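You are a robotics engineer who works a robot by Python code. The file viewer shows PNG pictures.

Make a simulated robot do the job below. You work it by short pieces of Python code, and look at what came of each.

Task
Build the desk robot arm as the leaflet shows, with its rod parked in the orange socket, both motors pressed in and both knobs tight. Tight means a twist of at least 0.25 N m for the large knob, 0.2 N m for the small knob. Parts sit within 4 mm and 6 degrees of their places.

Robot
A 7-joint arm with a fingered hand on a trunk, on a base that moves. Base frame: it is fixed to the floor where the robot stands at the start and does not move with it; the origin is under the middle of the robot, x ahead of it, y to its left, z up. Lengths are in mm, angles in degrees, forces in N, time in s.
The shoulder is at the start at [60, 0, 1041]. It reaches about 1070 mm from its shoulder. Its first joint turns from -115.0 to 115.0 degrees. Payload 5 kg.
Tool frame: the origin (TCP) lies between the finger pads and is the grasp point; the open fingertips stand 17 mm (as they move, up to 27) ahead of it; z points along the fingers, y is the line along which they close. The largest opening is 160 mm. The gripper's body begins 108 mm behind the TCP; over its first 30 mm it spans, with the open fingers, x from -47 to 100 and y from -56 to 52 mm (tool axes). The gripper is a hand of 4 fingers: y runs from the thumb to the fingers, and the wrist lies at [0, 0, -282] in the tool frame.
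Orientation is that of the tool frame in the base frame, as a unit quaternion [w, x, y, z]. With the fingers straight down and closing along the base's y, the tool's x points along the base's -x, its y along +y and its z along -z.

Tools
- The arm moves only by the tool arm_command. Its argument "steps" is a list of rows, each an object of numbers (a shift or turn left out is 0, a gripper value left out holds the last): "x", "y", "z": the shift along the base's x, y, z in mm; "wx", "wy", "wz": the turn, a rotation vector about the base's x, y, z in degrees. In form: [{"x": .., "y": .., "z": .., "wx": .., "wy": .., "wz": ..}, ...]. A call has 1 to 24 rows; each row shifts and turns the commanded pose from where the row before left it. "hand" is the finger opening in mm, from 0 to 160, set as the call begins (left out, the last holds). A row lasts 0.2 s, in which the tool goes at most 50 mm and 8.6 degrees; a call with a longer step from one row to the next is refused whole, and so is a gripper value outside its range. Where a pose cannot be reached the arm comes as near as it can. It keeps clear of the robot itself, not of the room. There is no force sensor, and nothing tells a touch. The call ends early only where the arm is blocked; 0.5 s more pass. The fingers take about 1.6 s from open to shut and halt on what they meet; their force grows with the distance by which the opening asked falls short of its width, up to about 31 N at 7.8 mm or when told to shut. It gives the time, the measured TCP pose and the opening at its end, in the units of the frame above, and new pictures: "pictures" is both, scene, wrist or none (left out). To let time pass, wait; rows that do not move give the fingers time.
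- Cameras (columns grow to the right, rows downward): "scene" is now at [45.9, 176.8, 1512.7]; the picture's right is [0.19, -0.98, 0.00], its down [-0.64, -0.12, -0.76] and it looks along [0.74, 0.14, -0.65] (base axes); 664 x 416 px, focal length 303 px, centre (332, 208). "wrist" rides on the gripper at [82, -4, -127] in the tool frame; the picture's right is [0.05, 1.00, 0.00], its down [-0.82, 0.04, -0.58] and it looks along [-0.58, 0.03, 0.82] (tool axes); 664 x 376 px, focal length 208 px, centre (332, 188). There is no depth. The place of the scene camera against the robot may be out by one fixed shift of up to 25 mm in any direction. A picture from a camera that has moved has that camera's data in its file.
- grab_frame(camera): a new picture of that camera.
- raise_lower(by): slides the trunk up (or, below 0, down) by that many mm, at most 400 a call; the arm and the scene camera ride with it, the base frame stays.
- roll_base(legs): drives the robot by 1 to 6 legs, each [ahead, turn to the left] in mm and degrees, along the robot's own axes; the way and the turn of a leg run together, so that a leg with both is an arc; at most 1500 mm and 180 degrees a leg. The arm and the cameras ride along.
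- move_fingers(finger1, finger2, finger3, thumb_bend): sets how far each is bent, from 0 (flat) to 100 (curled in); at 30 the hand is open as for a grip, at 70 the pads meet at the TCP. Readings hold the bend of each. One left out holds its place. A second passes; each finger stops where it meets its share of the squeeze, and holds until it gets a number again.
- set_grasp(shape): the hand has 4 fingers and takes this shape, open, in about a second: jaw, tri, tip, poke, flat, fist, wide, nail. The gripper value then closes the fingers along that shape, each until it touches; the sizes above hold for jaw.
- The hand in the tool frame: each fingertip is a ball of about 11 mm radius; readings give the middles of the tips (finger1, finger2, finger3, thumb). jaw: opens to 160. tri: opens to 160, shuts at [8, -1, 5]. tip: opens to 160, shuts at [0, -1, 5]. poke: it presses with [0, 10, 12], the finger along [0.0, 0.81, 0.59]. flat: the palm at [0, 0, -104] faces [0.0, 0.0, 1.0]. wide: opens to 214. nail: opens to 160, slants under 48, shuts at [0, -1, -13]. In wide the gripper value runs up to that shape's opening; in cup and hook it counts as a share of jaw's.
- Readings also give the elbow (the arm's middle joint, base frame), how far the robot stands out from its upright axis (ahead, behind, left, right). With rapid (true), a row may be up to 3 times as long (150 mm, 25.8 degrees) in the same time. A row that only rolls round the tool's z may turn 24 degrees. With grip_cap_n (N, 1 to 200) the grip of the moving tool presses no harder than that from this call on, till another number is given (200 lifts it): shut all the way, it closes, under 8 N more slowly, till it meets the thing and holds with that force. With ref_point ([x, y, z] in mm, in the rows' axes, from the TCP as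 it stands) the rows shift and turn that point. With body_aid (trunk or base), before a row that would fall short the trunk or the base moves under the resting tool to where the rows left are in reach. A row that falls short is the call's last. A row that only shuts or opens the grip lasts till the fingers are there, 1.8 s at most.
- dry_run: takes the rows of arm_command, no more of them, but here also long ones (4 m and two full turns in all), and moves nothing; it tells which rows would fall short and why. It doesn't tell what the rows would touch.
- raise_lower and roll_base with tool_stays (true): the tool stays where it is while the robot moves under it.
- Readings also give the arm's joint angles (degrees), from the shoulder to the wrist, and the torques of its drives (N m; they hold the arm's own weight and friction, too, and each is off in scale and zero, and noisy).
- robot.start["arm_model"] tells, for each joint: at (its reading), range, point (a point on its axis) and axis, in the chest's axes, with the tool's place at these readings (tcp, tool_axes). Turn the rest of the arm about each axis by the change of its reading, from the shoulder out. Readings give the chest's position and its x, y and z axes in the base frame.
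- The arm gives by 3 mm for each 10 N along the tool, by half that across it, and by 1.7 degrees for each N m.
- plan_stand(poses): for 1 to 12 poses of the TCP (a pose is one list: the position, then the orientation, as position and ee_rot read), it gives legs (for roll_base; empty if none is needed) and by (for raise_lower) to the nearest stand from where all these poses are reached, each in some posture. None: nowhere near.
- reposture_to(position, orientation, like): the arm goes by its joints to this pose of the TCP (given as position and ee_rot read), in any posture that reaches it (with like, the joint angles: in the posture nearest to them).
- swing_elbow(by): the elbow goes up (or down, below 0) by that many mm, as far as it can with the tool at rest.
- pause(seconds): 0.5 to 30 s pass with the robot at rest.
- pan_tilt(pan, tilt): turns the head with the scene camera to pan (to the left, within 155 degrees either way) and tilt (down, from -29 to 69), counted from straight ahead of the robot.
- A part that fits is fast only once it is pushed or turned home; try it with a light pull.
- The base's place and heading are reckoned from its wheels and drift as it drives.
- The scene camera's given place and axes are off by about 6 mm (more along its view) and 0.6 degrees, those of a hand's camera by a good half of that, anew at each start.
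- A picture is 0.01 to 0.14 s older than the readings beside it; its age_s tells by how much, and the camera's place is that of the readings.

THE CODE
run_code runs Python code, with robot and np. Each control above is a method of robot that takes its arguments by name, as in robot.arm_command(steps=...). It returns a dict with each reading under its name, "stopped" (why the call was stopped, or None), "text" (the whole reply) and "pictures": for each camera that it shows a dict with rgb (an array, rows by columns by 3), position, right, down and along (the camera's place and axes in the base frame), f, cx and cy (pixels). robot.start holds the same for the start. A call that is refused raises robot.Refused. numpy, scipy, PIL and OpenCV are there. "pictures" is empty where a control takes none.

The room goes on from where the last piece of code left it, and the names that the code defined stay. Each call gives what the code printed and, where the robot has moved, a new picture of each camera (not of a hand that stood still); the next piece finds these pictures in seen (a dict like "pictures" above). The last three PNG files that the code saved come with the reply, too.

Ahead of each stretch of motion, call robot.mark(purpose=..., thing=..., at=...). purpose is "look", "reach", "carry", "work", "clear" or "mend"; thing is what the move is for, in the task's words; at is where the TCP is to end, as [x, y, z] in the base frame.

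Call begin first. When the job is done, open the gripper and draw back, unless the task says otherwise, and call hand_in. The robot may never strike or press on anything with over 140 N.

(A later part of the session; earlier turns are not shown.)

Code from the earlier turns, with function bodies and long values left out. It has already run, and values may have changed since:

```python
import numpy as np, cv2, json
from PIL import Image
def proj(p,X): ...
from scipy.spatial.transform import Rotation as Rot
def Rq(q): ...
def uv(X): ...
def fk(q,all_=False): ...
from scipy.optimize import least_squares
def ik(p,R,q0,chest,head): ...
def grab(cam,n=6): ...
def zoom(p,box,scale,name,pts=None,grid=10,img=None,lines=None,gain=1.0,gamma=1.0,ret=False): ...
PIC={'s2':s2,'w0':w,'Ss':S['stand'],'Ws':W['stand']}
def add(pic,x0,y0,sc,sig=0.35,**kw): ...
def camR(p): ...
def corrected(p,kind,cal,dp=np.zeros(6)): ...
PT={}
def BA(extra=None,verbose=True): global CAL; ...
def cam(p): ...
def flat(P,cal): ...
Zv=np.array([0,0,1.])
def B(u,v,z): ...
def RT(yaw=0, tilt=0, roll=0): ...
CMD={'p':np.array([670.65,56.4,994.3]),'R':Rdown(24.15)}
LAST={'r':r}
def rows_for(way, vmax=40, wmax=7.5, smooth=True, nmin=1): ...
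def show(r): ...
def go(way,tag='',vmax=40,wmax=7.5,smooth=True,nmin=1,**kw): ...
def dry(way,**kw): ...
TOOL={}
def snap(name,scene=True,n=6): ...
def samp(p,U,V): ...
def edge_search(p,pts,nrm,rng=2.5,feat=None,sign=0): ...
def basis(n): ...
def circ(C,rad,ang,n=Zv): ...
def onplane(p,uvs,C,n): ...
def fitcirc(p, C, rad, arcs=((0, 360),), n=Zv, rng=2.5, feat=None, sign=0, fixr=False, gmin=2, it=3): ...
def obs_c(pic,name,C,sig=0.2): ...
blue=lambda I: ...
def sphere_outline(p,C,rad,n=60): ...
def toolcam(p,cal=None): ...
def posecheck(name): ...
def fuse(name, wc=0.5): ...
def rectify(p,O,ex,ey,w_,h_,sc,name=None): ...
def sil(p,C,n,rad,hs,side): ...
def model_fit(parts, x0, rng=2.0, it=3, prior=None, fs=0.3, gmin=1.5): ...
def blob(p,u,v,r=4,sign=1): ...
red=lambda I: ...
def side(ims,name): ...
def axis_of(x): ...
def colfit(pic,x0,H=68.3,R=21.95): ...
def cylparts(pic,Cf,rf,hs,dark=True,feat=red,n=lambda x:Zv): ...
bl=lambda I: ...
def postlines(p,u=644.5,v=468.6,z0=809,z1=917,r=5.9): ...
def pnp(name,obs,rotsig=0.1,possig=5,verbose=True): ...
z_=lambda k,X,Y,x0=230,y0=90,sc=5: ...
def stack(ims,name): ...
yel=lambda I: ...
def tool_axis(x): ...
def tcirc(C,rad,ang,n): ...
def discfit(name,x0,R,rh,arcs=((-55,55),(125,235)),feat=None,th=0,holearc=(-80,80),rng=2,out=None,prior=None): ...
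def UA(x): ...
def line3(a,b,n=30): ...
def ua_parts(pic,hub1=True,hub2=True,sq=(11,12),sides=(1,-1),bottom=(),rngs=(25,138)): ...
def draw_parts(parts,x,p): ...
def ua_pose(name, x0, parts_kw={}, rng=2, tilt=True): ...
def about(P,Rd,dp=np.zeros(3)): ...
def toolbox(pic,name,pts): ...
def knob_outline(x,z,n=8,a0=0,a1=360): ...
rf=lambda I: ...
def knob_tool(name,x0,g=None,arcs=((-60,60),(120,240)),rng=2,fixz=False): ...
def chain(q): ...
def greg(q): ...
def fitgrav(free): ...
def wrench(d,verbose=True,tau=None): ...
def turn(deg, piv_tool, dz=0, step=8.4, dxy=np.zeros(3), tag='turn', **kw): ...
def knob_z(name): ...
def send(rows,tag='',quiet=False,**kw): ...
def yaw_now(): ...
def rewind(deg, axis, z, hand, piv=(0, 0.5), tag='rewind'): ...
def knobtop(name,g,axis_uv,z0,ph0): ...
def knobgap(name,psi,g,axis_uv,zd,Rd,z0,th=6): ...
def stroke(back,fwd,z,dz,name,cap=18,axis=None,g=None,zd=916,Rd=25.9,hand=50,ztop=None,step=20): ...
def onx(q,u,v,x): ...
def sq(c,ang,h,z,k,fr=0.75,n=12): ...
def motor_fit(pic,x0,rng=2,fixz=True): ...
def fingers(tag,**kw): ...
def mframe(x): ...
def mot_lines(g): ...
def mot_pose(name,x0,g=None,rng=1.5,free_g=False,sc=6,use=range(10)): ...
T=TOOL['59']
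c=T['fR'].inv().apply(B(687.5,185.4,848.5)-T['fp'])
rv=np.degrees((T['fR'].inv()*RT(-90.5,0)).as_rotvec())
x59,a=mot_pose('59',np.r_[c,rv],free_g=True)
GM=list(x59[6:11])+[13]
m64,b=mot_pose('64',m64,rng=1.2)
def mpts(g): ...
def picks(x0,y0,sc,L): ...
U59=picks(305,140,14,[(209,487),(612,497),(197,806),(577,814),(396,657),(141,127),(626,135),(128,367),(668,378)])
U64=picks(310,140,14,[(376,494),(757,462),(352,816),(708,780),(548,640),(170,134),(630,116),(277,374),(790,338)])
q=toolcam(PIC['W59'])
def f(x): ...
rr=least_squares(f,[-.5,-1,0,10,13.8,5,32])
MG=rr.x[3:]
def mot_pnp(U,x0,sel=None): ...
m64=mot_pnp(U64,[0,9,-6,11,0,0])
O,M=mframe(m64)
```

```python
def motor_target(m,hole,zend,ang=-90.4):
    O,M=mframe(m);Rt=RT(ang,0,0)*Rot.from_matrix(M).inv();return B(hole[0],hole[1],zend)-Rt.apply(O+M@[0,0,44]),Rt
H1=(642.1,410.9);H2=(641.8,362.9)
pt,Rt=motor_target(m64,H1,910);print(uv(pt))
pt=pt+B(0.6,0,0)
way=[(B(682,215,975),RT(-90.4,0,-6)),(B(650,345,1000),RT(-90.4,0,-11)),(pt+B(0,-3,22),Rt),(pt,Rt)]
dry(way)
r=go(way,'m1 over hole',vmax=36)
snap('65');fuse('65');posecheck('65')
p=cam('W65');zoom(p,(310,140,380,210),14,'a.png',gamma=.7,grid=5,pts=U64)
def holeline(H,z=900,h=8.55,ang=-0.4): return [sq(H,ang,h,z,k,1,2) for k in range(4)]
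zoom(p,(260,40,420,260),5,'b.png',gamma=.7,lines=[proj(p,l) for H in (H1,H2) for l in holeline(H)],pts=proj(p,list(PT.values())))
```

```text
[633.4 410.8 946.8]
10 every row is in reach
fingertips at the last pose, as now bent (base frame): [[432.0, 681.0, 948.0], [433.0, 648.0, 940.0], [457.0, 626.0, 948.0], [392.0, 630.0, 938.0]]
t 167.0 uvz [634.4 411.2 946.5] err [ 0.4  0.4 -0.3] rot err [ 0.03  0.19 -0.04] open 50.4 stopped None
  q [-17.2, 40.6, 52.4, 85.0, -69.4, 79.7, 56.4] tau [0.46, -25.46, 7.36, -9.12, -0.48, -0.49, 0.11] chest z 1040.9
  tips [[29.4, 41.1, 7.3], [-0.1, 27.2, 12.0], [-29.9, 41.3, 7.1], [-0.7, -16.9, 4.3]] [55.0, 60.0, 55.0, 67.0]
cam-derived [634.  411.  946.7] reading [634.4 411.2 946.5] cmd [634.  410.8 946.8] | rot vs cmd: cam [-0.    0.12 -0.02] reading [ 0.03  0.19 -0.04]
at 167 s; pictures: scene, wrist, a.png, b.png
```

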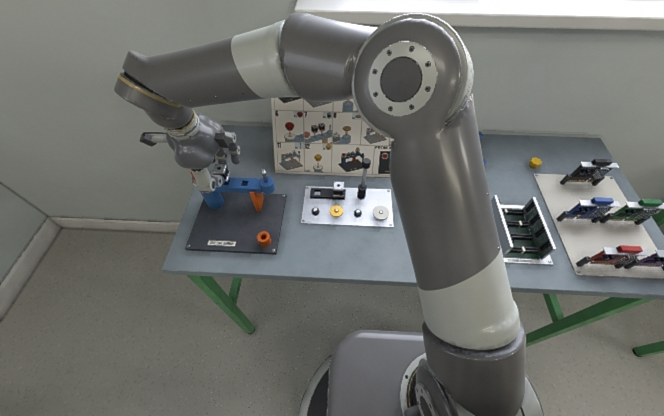

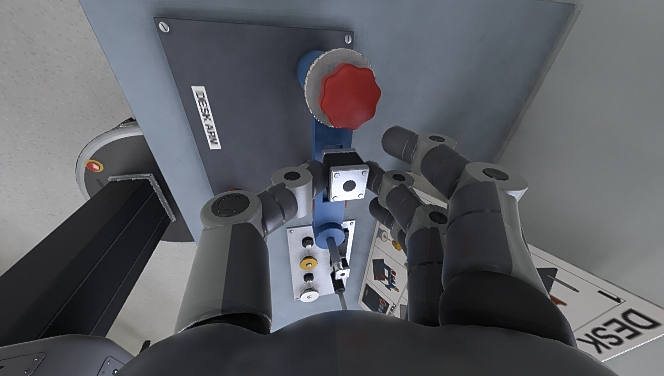

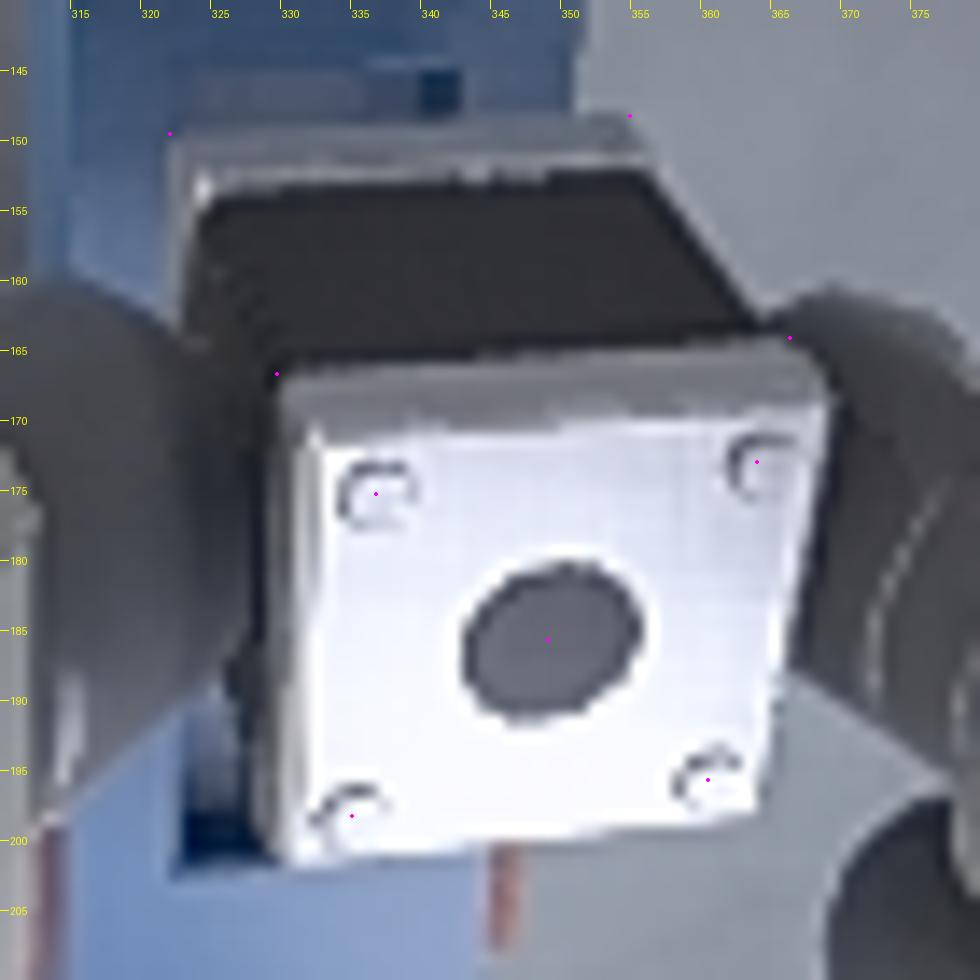

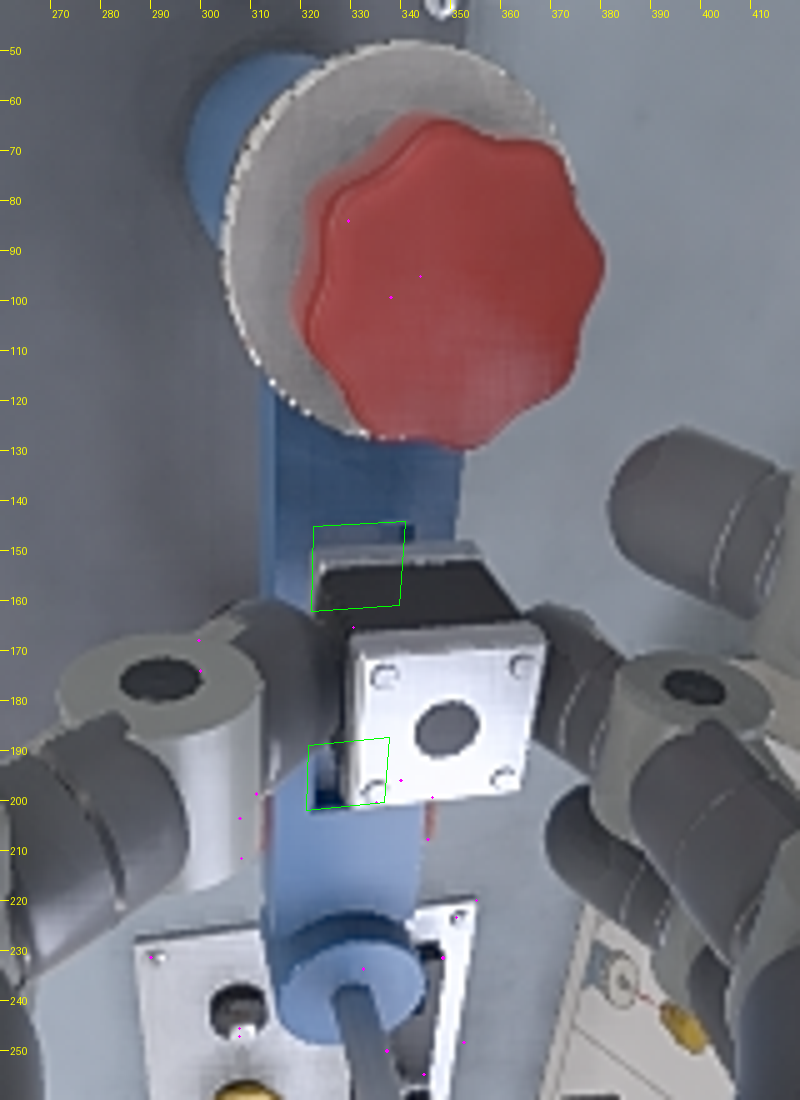

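```python
import inspect
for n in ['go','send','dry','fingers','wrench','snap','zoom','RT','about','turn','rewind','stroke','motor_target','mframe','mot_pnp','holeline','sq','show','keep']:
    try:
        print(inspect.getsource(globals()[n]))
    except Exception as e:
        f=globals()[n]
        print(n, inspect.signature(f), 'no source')
print(uv(CMD['p']), CMD['R'])
print(LAST['text'])
```

```text
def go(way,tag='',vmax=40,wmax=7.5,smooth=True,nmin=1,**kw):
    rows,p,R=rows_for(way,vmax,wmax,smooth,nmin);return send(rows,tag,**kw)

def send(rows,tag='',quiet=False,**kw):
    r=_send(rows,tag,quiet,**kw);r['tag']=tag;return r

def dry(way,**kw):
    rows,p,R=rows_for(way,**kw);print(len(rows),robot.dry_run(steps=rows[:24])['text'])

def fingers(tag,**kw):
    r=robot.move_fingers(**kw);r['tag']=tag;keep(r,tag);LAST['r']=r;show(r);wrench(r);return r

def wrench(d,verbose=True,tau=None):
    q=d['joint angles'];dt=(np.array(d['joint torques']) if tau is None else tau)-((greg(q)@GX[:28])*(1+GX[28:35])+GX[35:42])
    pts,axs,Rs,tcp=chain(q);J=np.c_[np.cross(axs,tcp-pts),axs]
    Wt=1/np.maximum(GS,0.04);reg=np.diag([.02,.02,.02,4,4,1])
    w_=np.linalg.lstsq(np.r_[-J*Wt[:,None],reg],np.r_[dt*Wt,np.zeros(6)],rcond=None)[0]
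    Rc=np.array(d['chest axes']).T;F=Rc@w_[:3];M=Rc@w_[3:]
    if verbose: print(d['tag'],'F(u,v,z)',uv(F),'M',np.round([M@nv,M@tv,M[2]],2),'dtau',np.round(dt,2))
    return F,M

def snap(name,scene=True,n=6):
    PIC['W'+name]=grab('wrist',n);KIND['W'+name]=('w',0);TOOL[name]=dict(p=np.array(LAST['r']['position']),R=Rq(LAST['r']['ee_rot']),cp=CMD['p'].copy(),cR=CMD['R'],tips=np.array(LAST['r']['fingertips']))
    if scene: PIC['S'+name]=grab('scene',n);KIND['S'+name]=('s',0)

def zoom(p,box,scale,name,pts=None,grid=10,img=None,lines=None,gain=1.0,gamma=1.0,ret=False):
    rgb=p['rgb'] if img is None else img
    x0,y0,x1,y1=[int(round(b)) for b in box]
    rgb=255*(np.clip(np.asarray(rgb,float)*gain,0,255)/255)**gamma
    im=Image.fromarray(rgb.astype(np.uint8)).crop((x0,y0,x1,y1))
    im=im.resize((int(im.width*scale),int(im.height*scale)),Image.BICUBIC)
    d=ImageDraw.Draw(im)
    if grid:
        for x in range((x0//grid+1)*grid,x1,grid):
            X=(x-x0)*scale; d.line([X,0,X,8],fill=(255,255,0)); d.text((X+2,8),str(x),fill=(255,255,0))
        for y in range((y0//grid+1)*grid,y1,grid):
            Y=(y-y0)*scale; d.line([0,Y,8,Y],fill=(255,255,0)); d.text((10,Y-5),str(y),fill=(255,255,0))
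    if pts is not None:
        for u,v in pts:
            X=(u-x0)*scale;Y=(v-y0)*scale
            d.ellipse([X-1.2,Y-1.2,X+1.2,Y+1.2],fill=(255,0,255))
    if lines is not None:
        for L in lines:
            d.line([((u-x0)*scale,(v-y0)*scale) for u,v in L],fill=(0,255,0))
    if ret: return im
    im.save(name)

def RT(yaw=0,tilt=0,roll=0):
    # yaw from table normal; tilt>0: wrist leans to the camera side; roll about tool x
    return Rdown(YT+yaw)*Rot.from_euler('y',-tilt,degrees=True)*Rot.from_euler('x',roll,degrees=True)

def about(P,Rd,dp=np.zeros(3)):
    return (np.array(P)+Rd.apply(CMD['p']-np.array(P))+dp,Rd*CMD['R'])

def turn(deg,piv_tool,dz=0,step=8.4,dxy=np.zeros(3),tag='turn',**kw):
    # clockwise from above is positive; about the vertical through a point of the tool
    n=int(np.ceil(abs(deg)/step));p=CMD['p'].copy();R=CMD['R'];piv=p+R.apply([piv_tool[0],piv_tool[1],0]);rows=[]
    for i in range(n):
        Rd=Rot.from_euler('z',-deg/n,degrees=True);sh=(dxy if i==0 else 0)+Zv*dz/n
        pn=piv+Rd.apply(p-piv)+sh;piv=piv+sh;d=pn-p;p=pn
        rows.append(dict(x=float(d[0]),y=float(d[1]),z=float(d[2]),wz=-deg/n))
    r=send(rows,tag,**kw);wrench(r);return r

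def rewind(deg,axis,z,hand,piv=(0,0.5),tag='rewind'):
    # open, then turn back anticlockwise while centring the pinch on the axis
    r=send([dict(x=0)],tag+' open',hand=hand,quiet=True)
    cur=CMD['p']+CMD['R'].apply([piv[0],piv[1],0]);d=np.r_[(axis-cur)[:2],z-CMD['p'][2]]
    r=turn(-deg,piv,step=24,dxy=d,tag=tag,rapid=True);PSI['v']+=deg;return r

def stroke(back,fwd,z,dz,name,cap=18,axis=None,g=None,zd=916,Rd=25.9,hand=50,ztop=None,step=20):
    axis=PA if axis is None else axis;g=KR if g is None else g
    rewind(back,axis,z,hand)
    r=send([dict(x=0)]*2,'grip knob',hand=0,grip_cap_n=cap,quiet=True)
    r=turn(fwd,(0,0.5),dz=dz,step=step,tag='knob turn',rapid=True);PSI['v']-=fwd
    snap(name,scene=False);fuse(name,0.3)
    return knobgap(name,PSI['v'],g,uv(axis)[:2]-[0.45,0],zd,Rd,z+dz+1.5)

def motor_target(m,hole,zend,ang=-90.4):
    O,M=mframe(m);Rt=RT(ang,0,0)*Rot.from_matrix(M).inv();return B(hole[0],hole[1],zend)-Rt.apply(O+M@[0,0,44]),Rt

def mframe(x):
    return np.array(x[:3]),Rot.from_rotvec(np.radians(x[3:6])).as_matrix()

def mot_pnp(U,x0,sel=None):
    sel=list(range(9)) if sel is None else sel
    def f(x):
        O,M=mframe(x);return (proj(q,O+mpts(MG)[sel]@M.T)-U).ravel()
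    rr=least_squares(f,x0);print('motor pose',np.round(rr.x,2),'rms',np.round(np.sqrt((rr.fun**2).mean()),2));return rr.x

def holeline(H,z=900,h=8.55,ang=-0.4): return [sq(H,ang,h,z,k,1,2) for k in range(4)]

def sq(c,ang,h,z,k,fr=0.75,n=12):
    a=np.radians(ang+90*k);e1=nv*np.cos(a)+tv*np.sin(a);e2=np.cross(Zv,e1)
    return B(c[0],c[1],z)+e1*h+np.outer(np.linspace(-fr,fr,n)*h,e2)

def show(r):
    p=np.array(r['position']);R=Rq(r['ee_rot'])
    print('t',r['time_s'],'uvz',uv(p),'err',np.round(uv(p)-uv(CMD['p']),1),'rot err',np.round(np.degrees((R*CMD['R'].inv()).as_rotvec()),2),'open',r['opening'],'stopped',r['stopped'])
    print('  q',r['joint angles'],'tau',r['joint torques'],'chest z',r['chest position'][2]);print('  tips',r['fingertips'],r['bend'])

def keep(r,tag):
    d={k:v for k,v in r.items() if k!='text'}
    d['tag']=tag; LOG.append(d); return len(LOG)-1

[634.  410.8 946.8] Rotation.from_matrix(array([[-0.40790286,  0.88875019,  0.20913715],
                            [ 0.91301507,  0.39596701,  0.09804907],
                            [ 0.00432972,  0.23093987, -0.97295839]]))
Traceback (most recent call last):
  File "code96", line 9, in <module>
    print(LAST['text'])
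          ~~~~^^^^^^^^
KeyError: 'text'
at 167 s; pictures: none, as the robot has not moved
```

```python
print(LAST['r']['text'])
p=PIC['W65']
print(MG, m64, H1,H2)
Image.fromarray(np.clip(p['rgb'],0,255).astype(np.uint8)).resize((1328,752),Image.BICUBIC).save('a.png')
```

```text
time_s: 167.0
position: [407.3, 636.9, 946.5]
ee_rot: [0.06, 0.541, 0.833, 0.098]
opening: 50.4
shape: fingers
bend: [55.0, 60.0, 55.0, 67.0]
fingertips: [[29.4, 41.1, 7.3], [-0.1, 27.2, 12.0], [-29.9, 41.3, 7.1], [-0.7, -16.9, 4.3]]
joint angles: [-17.2, 40.6, 52.4, 85.0, -69.4, 79.7, 56.4]
joint torques: [0.46, -25.46, 7.36, -9.12, -0.48, -0.49, 0.11]
elbow: [378.7, 226.2, 1318.5]
joints allow a turn about the tool's z of: [120.0, -230.0]
trunk travel left (down, up): [-650.0, 340.0]
robot x, y, heading: [142.1, -2.7, 24.2]
stands out: [569.0, 302.0, 579.0, 345.0]
chest position: [143.9, 1.4, 1040.9]
chest axes: [[0.9128, 0.4085, 0.0], [-0.4085, 0.9128, -0.0004], [-0.0002, 0.0004, 1.0]]
head pan, tilt: [3.1, 55.1]
[ 9.93901335 13.6694139   4.88029798 32.7704203 ] [ 1.88791537e-01  1.00983618e+01 -4.95377980e+00  1.33524660e+01
 -2.49762662e-01 -4.89260524e-03] (642.1, 410.9) (641.8, 362.9)
at 167 s; pictures: a.png
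```

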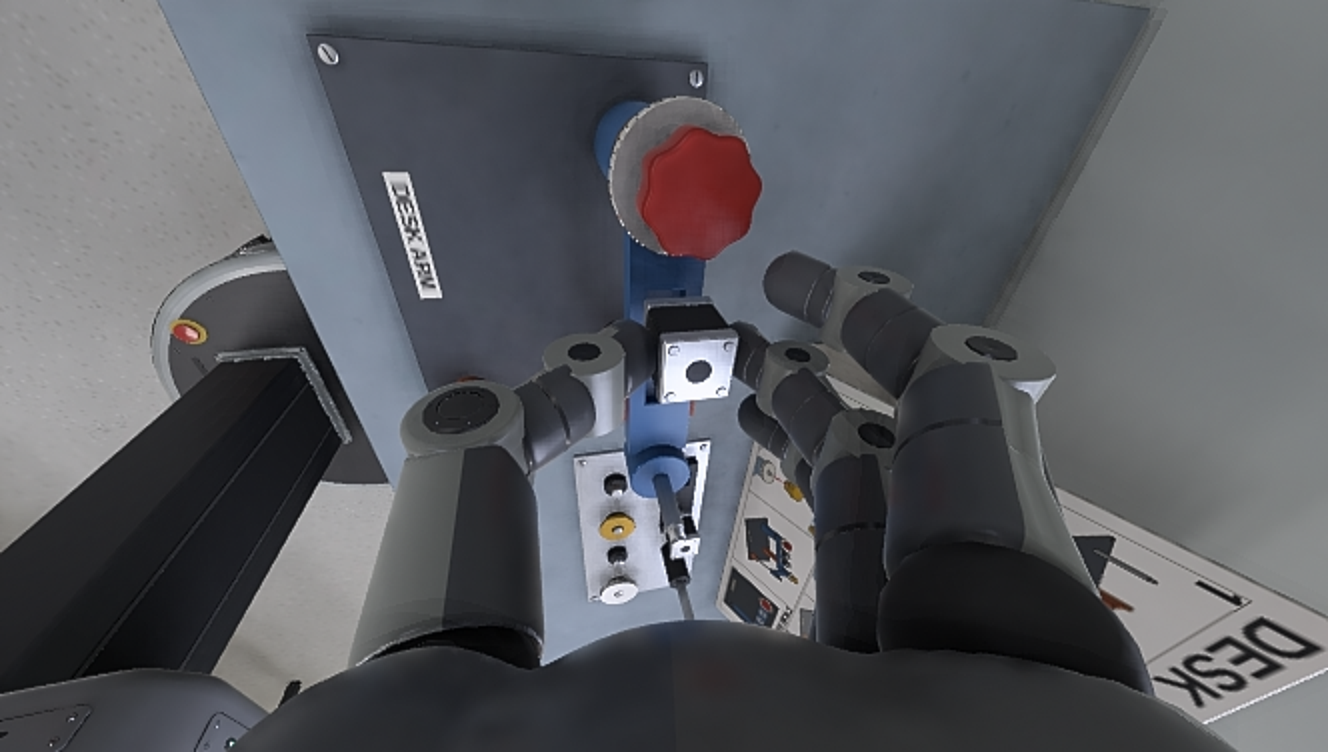

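```python
p=PIC['W65'];T=TOOL['65']
print(T.keys())
def tw(name,X):
    T=TOOL[name];return T['fp']+T['fR'].apply(X)
if 'fp' not in T: fuse('65',0.3)
O,M=mframe(m64)
def mot_lines(name,m):
    O,M=mframe(m);L=[]
    for h,z in [(13.67,0),(13.67,32.77),(8,44)]:
        c=np.array([[h,h,z],[h,-h,z],[-h,-h,z],[-h,h,z],[h,h,z]])
        L.append(tw(name,O+c@M.T))
    return L
ML=mot_lines('65',m64)
for l in ML: print(np.round([uv(x) for x in l[:4]],1), np.round(uv(l[:4].mean(0)),1))
L=[proj(p,l) for l in ML]+[proj(p,l) for l in holeline(H1)]+[proj(p,l) for l in holeline(H2)]
a=zoom(p,(305,130,380,215),11,'',gamma=0.6,ret=True);b=zoom(p,(305,130,380,215),11,'',lines=L,gamma=0.6,ret=True)
im=Image.new('RGB',(a.width*2,a.height));im.paste(a,(0,0));im.paste(b,(a.width,0));im.save('a.png')
```

```text
dict_keys(['p', 'R', 'cp', 'cR', 'tips', 'raw', 'fp', 'fR'])
[[656.5 424.6 953.8]
 [629.1 424.8 953.8]
 [628.9 397.5 953.8]
 [656.3 397.3 953.8]] [642.7 411.1 953.8]
[[656.4 424.7 921. ]
 [629.1 424.9 921.1]
 [628.9 397.5 921. ]
 [656.2 397.3 921. ]] [642.6 411.1 921. ]
[[650.7 419.  909.8]
 [634.7 419.2 909.8]
 [634.5 403.2 909.8]
 [650.5 403.  909.8]] [642.6 411.1 909.8]
at 167 s; pictures: a.png
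```

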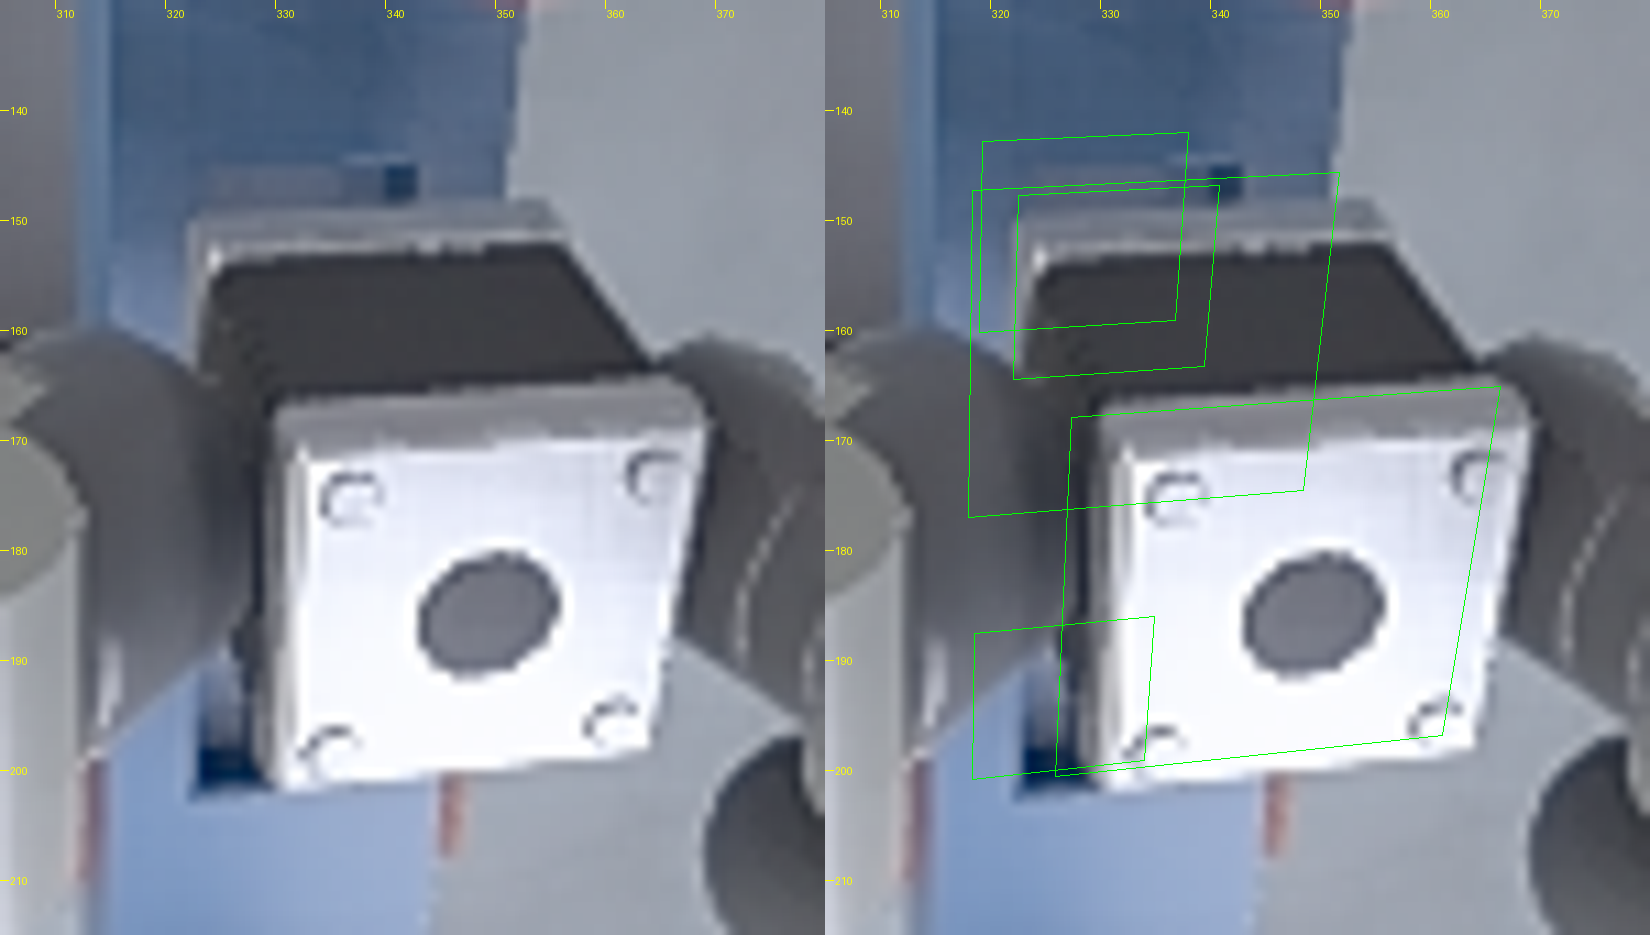

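```python
def overlay(name,L3,box,scale,file='a.png',gamma=0.6,pts=None,key='W'):
    pc=cam(key+name) if isinstance(next(iter(inspect.signature(cam).parameters)),str) and False else None
    try: pc=cam(key+name)
    except Exception: pc=cam(PIC[key+name])
    L=[proj(pc,np.array(l)) for l in L3]
    a=zoom(pc,box,scale,'',gamma=gamma,ret=True);b=zoom(pc,box,scale,'',lines=L,gamma=gamma,ret=True,pts=None if pts is None else proj(pc,np.array(pts)))
    im=Image.new('RGB',(a.width*2,a.height));im.paste(a,(0,0));im.paste(b,(a.width,0));im.save(file)
overlay('65',ML+holeline(H1)+holeline(H2),(305,130,380,215),11)
```

```text
at 167 s; pictures: a.png
```

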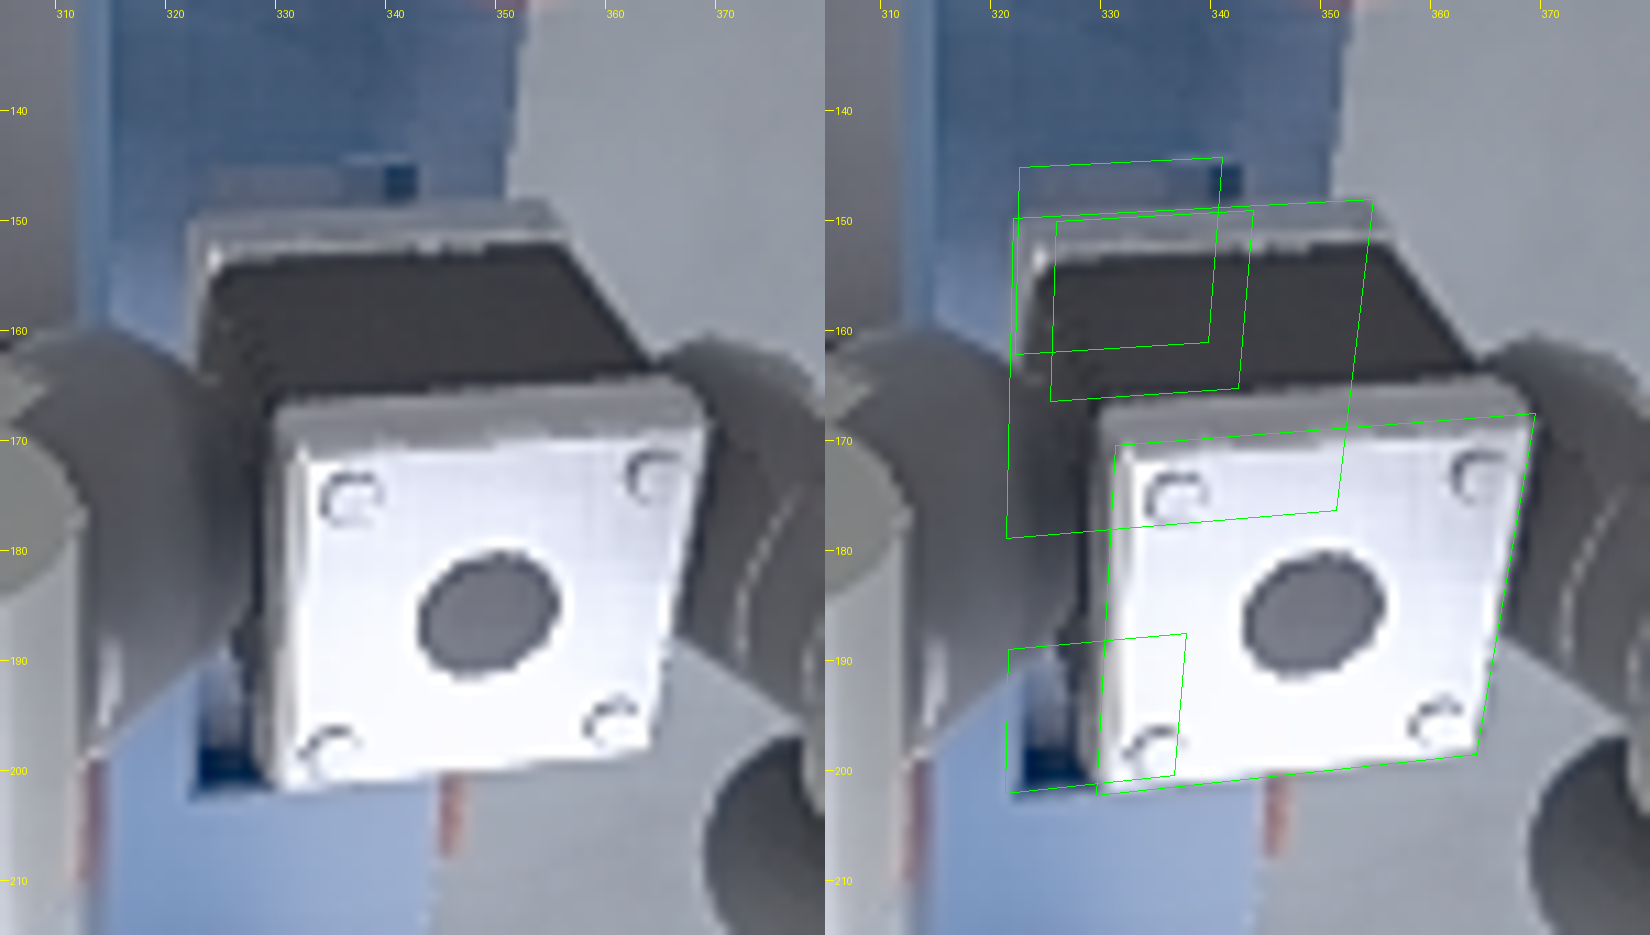

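```python
F0,_=wrench(LAST['r'])
c=uv(CMD['p'])
robot.mark(purpose='carry',thing='first motor',at=list(B(c[0]+0.8,c[1]-0.5,c[2]-21)))
r=go([(B(c[0]+0.8,c[1]-0.5,c[2]-6),None),(B(c[0]+0.8,c[1]-0.5,c[2]-13),None)],'motor1 in',vmax=3.5)
wrench(r);snap('66');fuse('66',0.3)
ML=mot_lines('66',m64);print(np.round(uv(ML[2][:4].mean(0)),1))
overlay('66',ML+holeline(H1)+holeline(H2),(305,130,380,215),11)
```

```text
m1 over hole F(u,v,z) [ 0.6  0.5 -0.6] M [-0.21  0.12 -0.03] dtau [ 0.51 -0.57  0.55  0.32  0.04 -0.08  0.03]
t 168.2 uvz [634.3 411.  932. ] err [-0.5  0.7 -1.8] rot err [ 0.09  0.28 -0.03] open 48.7 stopped None
  q [-17.4, 41.4, 51.9, 85.8, -69.6, 78.0, 57.7] tau [-0.2, -25.42, 6.87, -9.44, -0.49, -0.47, 0.11] chest z 1040.9
  tips [[29.4, 41.1, 7.3], [0.1, 26.2, 10.7], [-29.9, 41.3, 7.1], [0.3, -14.5, 3.2]] [55.0, 61.0, 55.0, 68.0]
motor1 in F(u,v,z) [-0.  -0.2 -0.2] M [-0.03 -0.    0.02] dtau [-0.15 -0.34 -0.03 -0.12  0.02 -0.07  0.03]
[642.6 410.9 896.3]
at 168 s; pictures: scene, wrist, a.png
```

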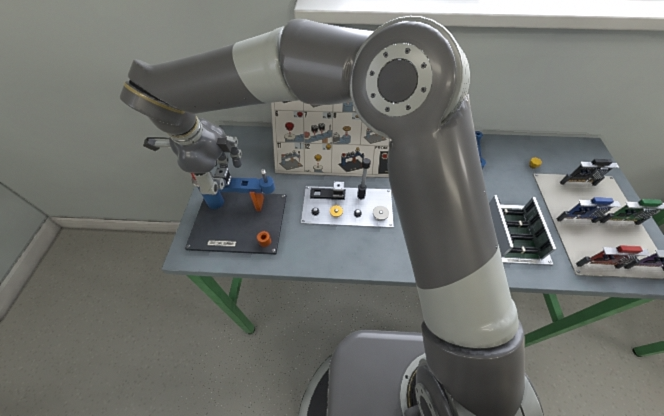

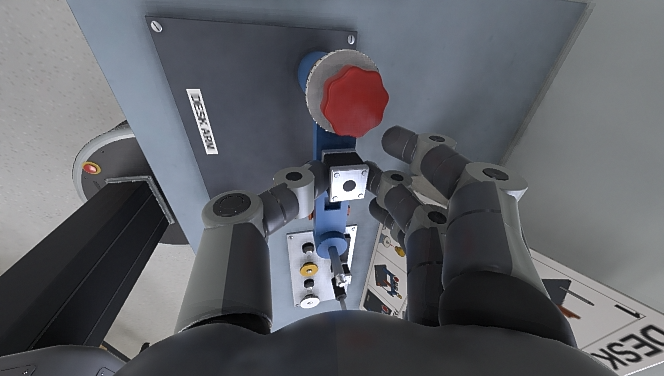

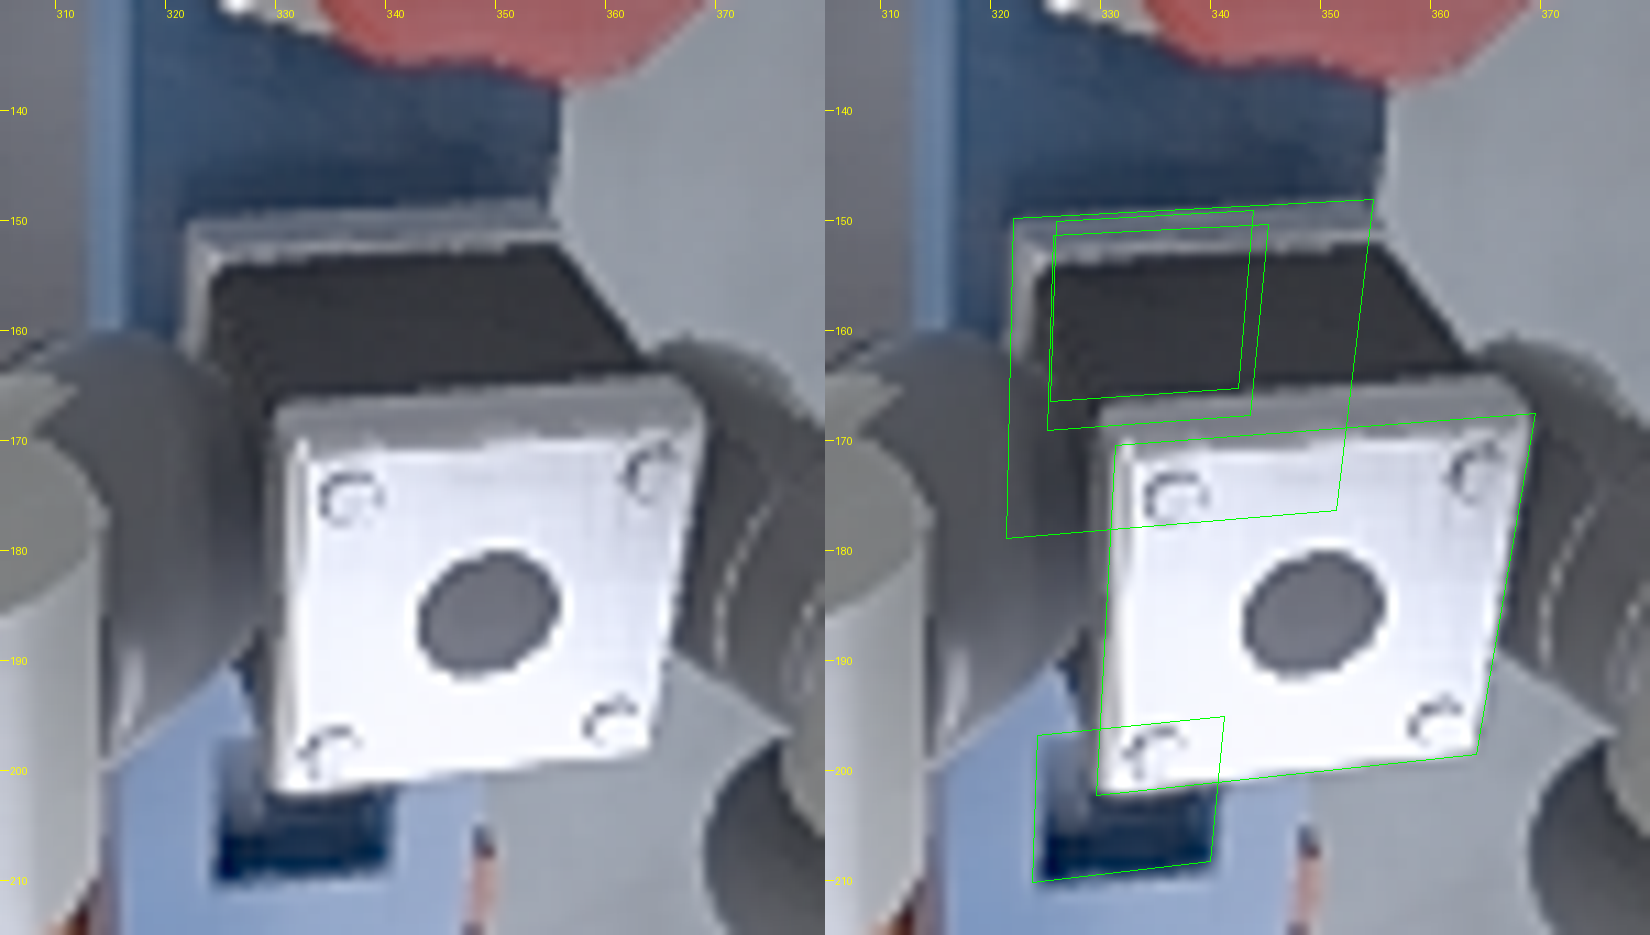

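```python
c=uv(CMD['p'])
r=go([(B(c[0],c[1],c[2]-7),None)],'motor1 down',vmax=3.5)
wrench(r);snap('67');fuse('67',0.3)
ML=mot_lines('67',m64);print(np.round(uv(ML[2][:4].mean(0)),1))
overlay('67',ML+holeline(H1)+holeline(H2),(305,130,380,225),10)
```

```text
t 169.3 uvz [637.7 410.3 928.7] err [2.9 0.  1.9] rot err [ 0.36 -0.15 -0.18] open 62.7 stopped None
  q [-16.9, 42.0, 52.6, 86.1, -70.9, 77.7, 58.6] tau [-2.53, -22.51, 8.0, -5.13, 1.08, 0.52, 0.2] chest z 1040.2
  tips [[29.4, 41.1, 7.3], [0.0, 19.2, 9.4], [-29.9, 41.3, 7.1], [0.2, -31.0, 4.6]] [55.0, 65.0, 55.0, 62.0]
motor1 down F(u,v,z) [6.3 0.7 4.6] M [-0.08  0.25  0.09] dtau [-2.48  2.59  0.92  4.1   1.6   0.92  0.12]
[645.4 410.5 891.5]
at 169 s; pictures: scene, wrist, a.png
```

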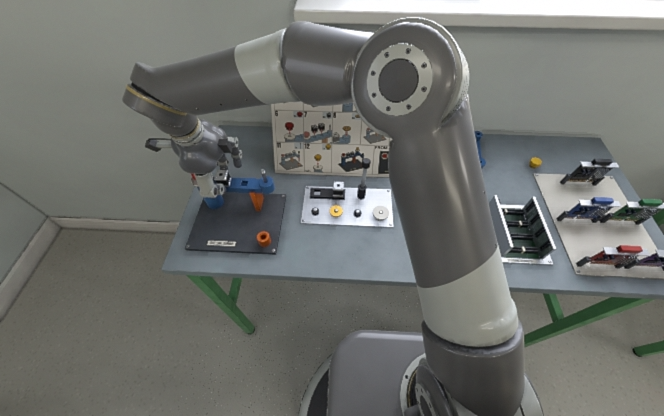

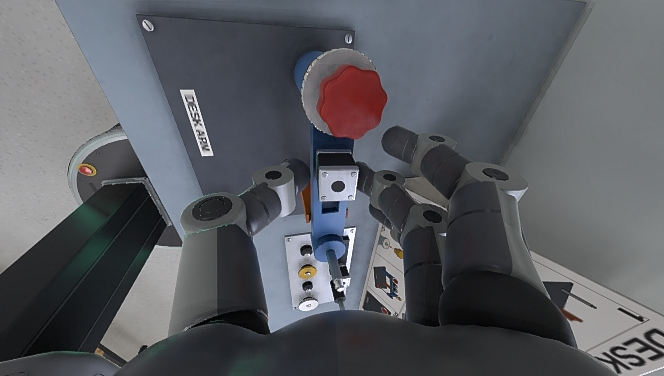

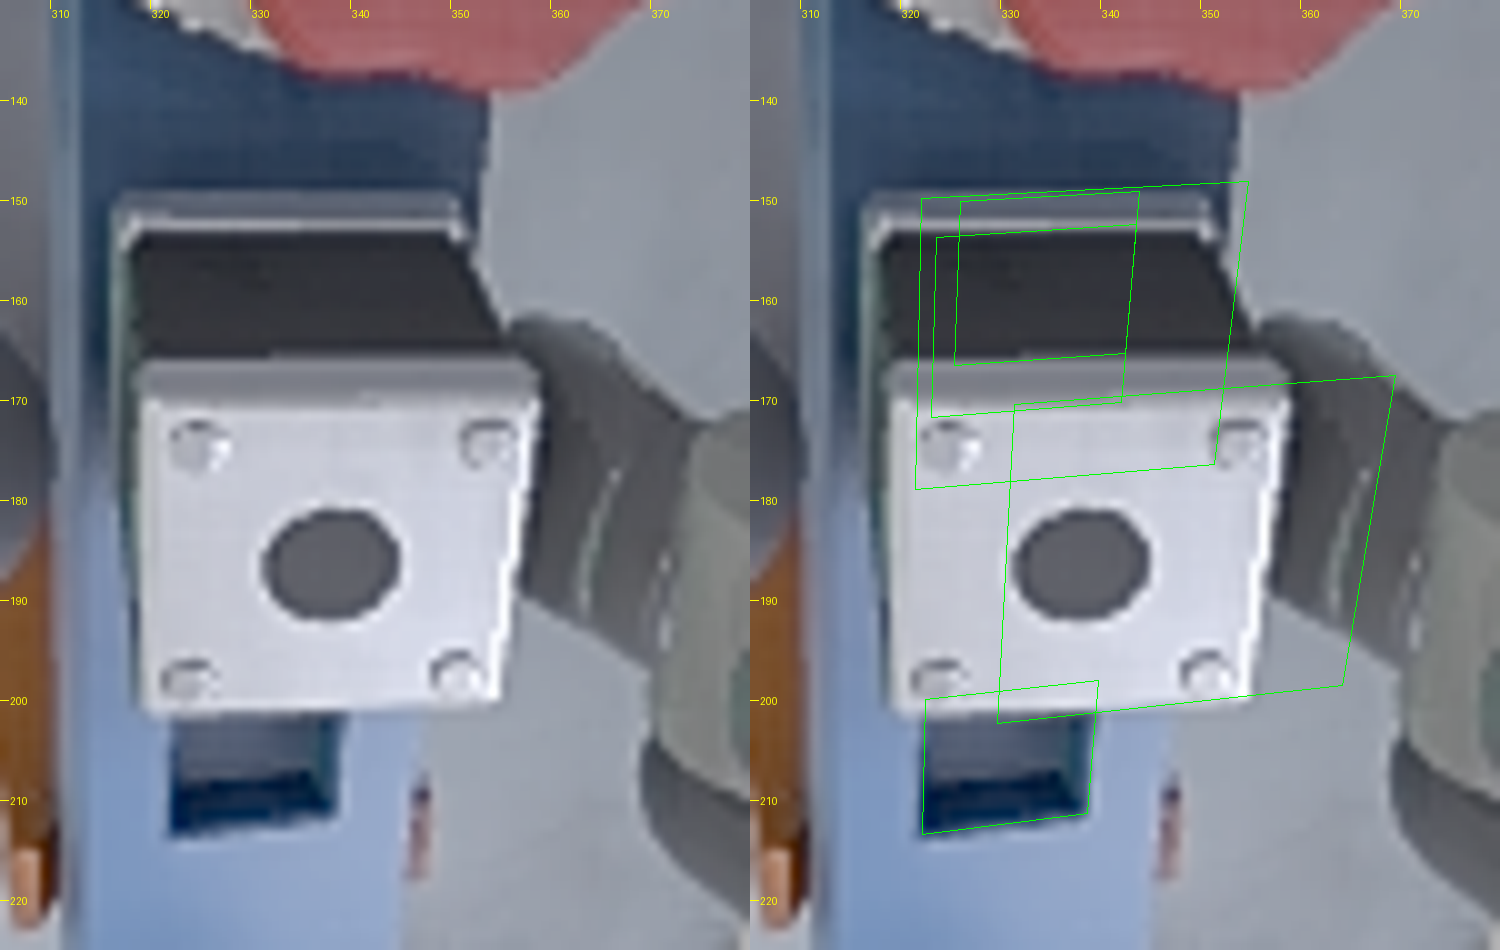

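```python
print(LAST['r']['text'])
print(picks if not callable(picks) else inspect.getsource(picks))
print(mpts(MG))
zoom(cam('W67'),(305,140,370,215),14,'a.png',gamma=0.9,grid=5)
```

```text
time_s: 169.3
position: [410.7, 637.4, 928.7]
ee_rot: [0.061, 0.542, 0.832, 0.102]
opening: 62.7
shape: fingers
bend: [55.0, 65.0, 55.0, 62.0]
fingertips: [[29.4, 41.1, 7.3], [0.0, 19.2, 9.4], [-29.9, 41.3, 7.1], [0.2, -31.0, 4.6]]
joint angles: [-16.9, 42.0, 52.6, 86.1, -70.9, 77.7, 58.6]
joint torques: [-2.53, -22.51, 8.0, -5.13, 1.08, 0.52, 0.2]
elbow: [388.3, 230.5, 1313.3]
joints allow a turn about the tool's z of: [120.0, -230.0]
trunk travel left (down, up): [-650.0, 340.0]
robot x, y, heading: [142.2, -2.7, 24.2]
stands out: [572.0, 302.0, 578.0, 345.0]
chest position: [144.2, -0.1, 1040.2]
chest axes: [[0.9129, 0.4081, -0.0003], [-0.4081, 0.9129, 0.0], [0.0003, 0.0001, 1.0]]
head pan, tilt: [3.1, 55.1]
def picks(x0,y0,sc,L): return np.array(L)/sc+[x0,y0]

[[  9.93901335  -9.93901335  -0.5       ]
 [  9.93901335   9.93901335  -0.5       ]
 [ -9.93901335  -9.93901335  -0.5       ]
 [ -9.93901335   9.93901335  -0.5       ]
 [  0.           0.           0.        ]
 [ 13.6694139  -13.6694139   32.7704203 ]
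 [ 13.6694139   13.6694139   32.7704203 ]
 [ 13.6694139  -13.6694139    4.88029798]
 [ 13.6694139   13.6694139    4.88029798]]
at 169 s; pictures: a.png
```

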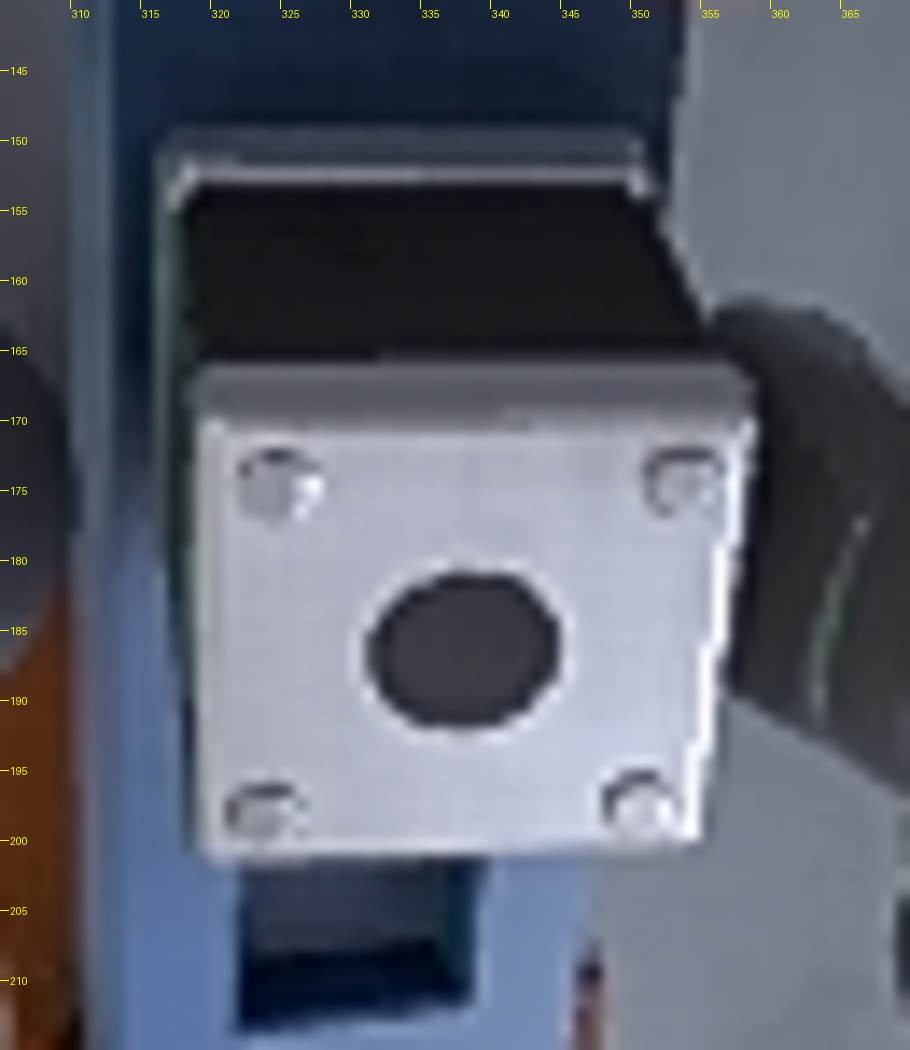

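```python
U=picks(305,140,14,[(279,487),(685,483),(266,811),(641,803),(464,650),(160,130),(645,126),(192,367),(752,360)])
q=toolcam(PIC['W67'])
m67=mot_pnp(U,m64)
def mot_report(name,m):
    ML=mot_lines(name,m);t=uv(ML[0][:4].mean(0));b=uv(ML[1][:4].mean(0));e=uv(ML[2][:4].mean(0))
    d=t-b;ex=uv(ML[0][1])-uv(ML[0][0])
    print('top',np.round(t,1),'bottom',np.round(b,1),'peg end',np.round(e,1),'lean u,v deg',np.round(np.degrees(d[:2]/d[2]),1),'yaw',round(np.degrees(np.arctan2(-ex[1],-ex[0])),1));return ML
ML=mot_report('67',m67)
overlay('67',ML+holeline(H1)+holeline(H2),(305,130,380,225),10)
```

```text
motor pose [ 1.17  2.31 -7.98  6.66 -0.47  0.17] rms 0.22
top [636.9 411.4 936.6] bottom [640.9 411.3 904.1] peg end [642.3 411.3 892.9] lean u,v deg [-7.1  0.2] yaw -0.6
at 169 s; pictures: a.png
```

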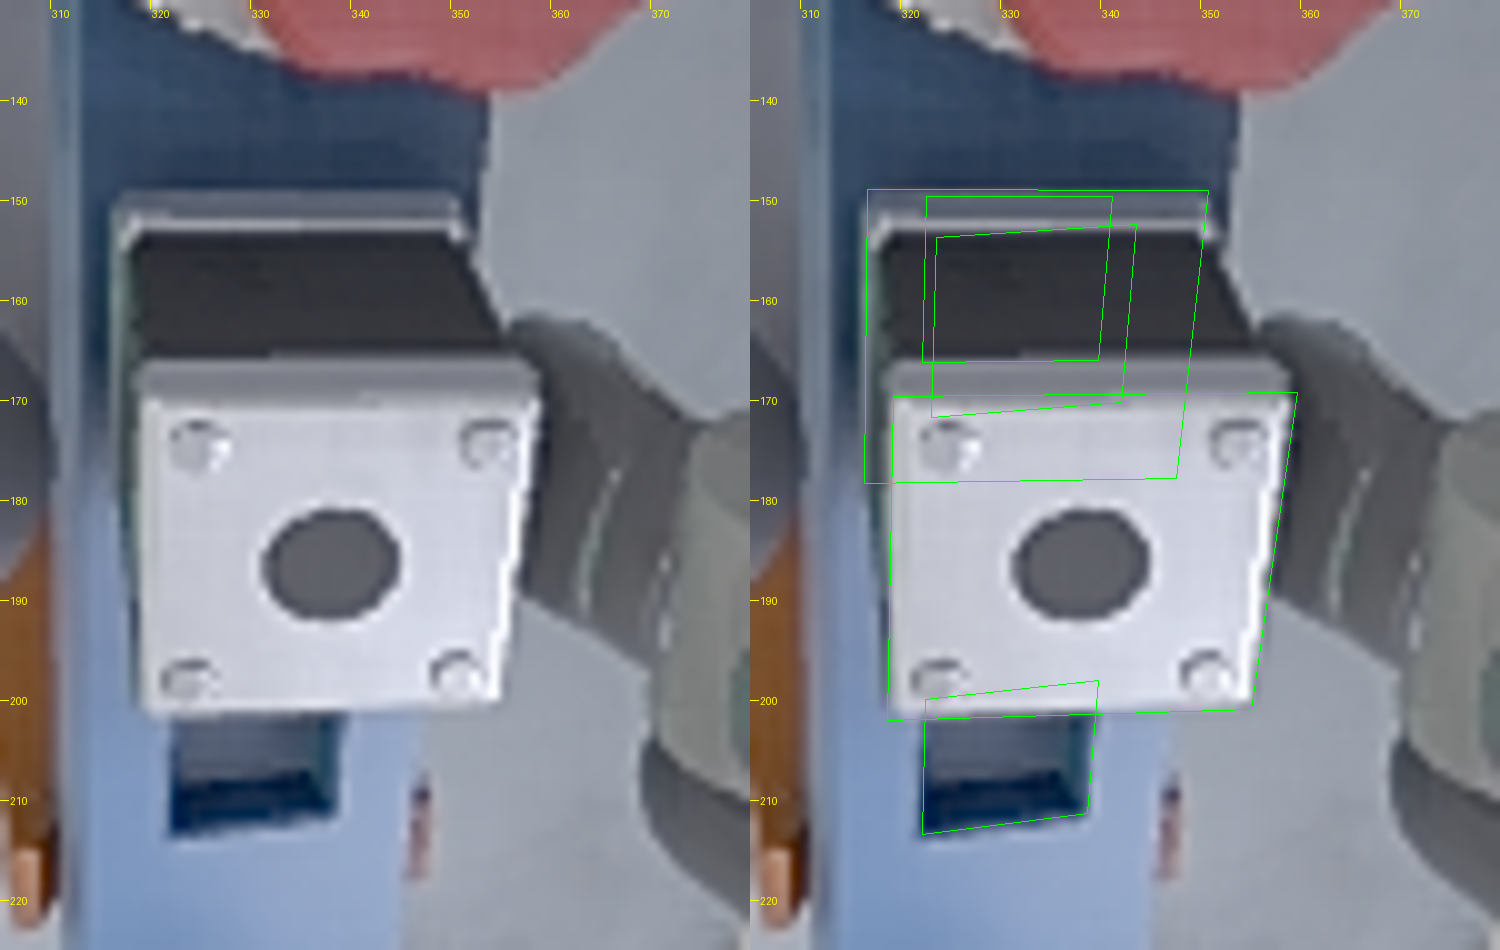

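```python
c=uv(CMD['p'])
robot.mark(purpose='clear',thing='first motor',at=list(CMD['p']))
r=fingers('m1 release',finger2=55,thumb_bend=58)
snap('68');fuse('68',0.3)
zoom(cam('W68'),(305,140,370,215),14,'a.png',gamma=0.9,grid=5)
```

```text
t 170.6 uvz [633.  411.1 926.2] err [-1.8  0.8 -0.6] rot err [ 0.03  0.19 -0.04] open 69.7 stopped None
  q [-16.9, 42.2, 52.6, 86.2, -70.7, 77.7, 58.7] tau [0.23, -24.71, 7.01, -8.96, -0.55, -0.39, 0.12] chest z 1040.2
  tips [[29.4, 41.1, 7.3], [-0.2, 40.7, 7.4], [-29.9, 41.3, 7.1], [-0.2, -37.5, 4.4]] [55.0, 55.0, 55.0, 57.0]
m1 release F(u,v,z) [-0.1  0.   0.7] M [-0.01  0.05  0.03] dtau [ 0.28  0.42 -0.1   0.23 -0.04  0.    0.04]
at 171 s; pictures: scene, wrist, a.png
```

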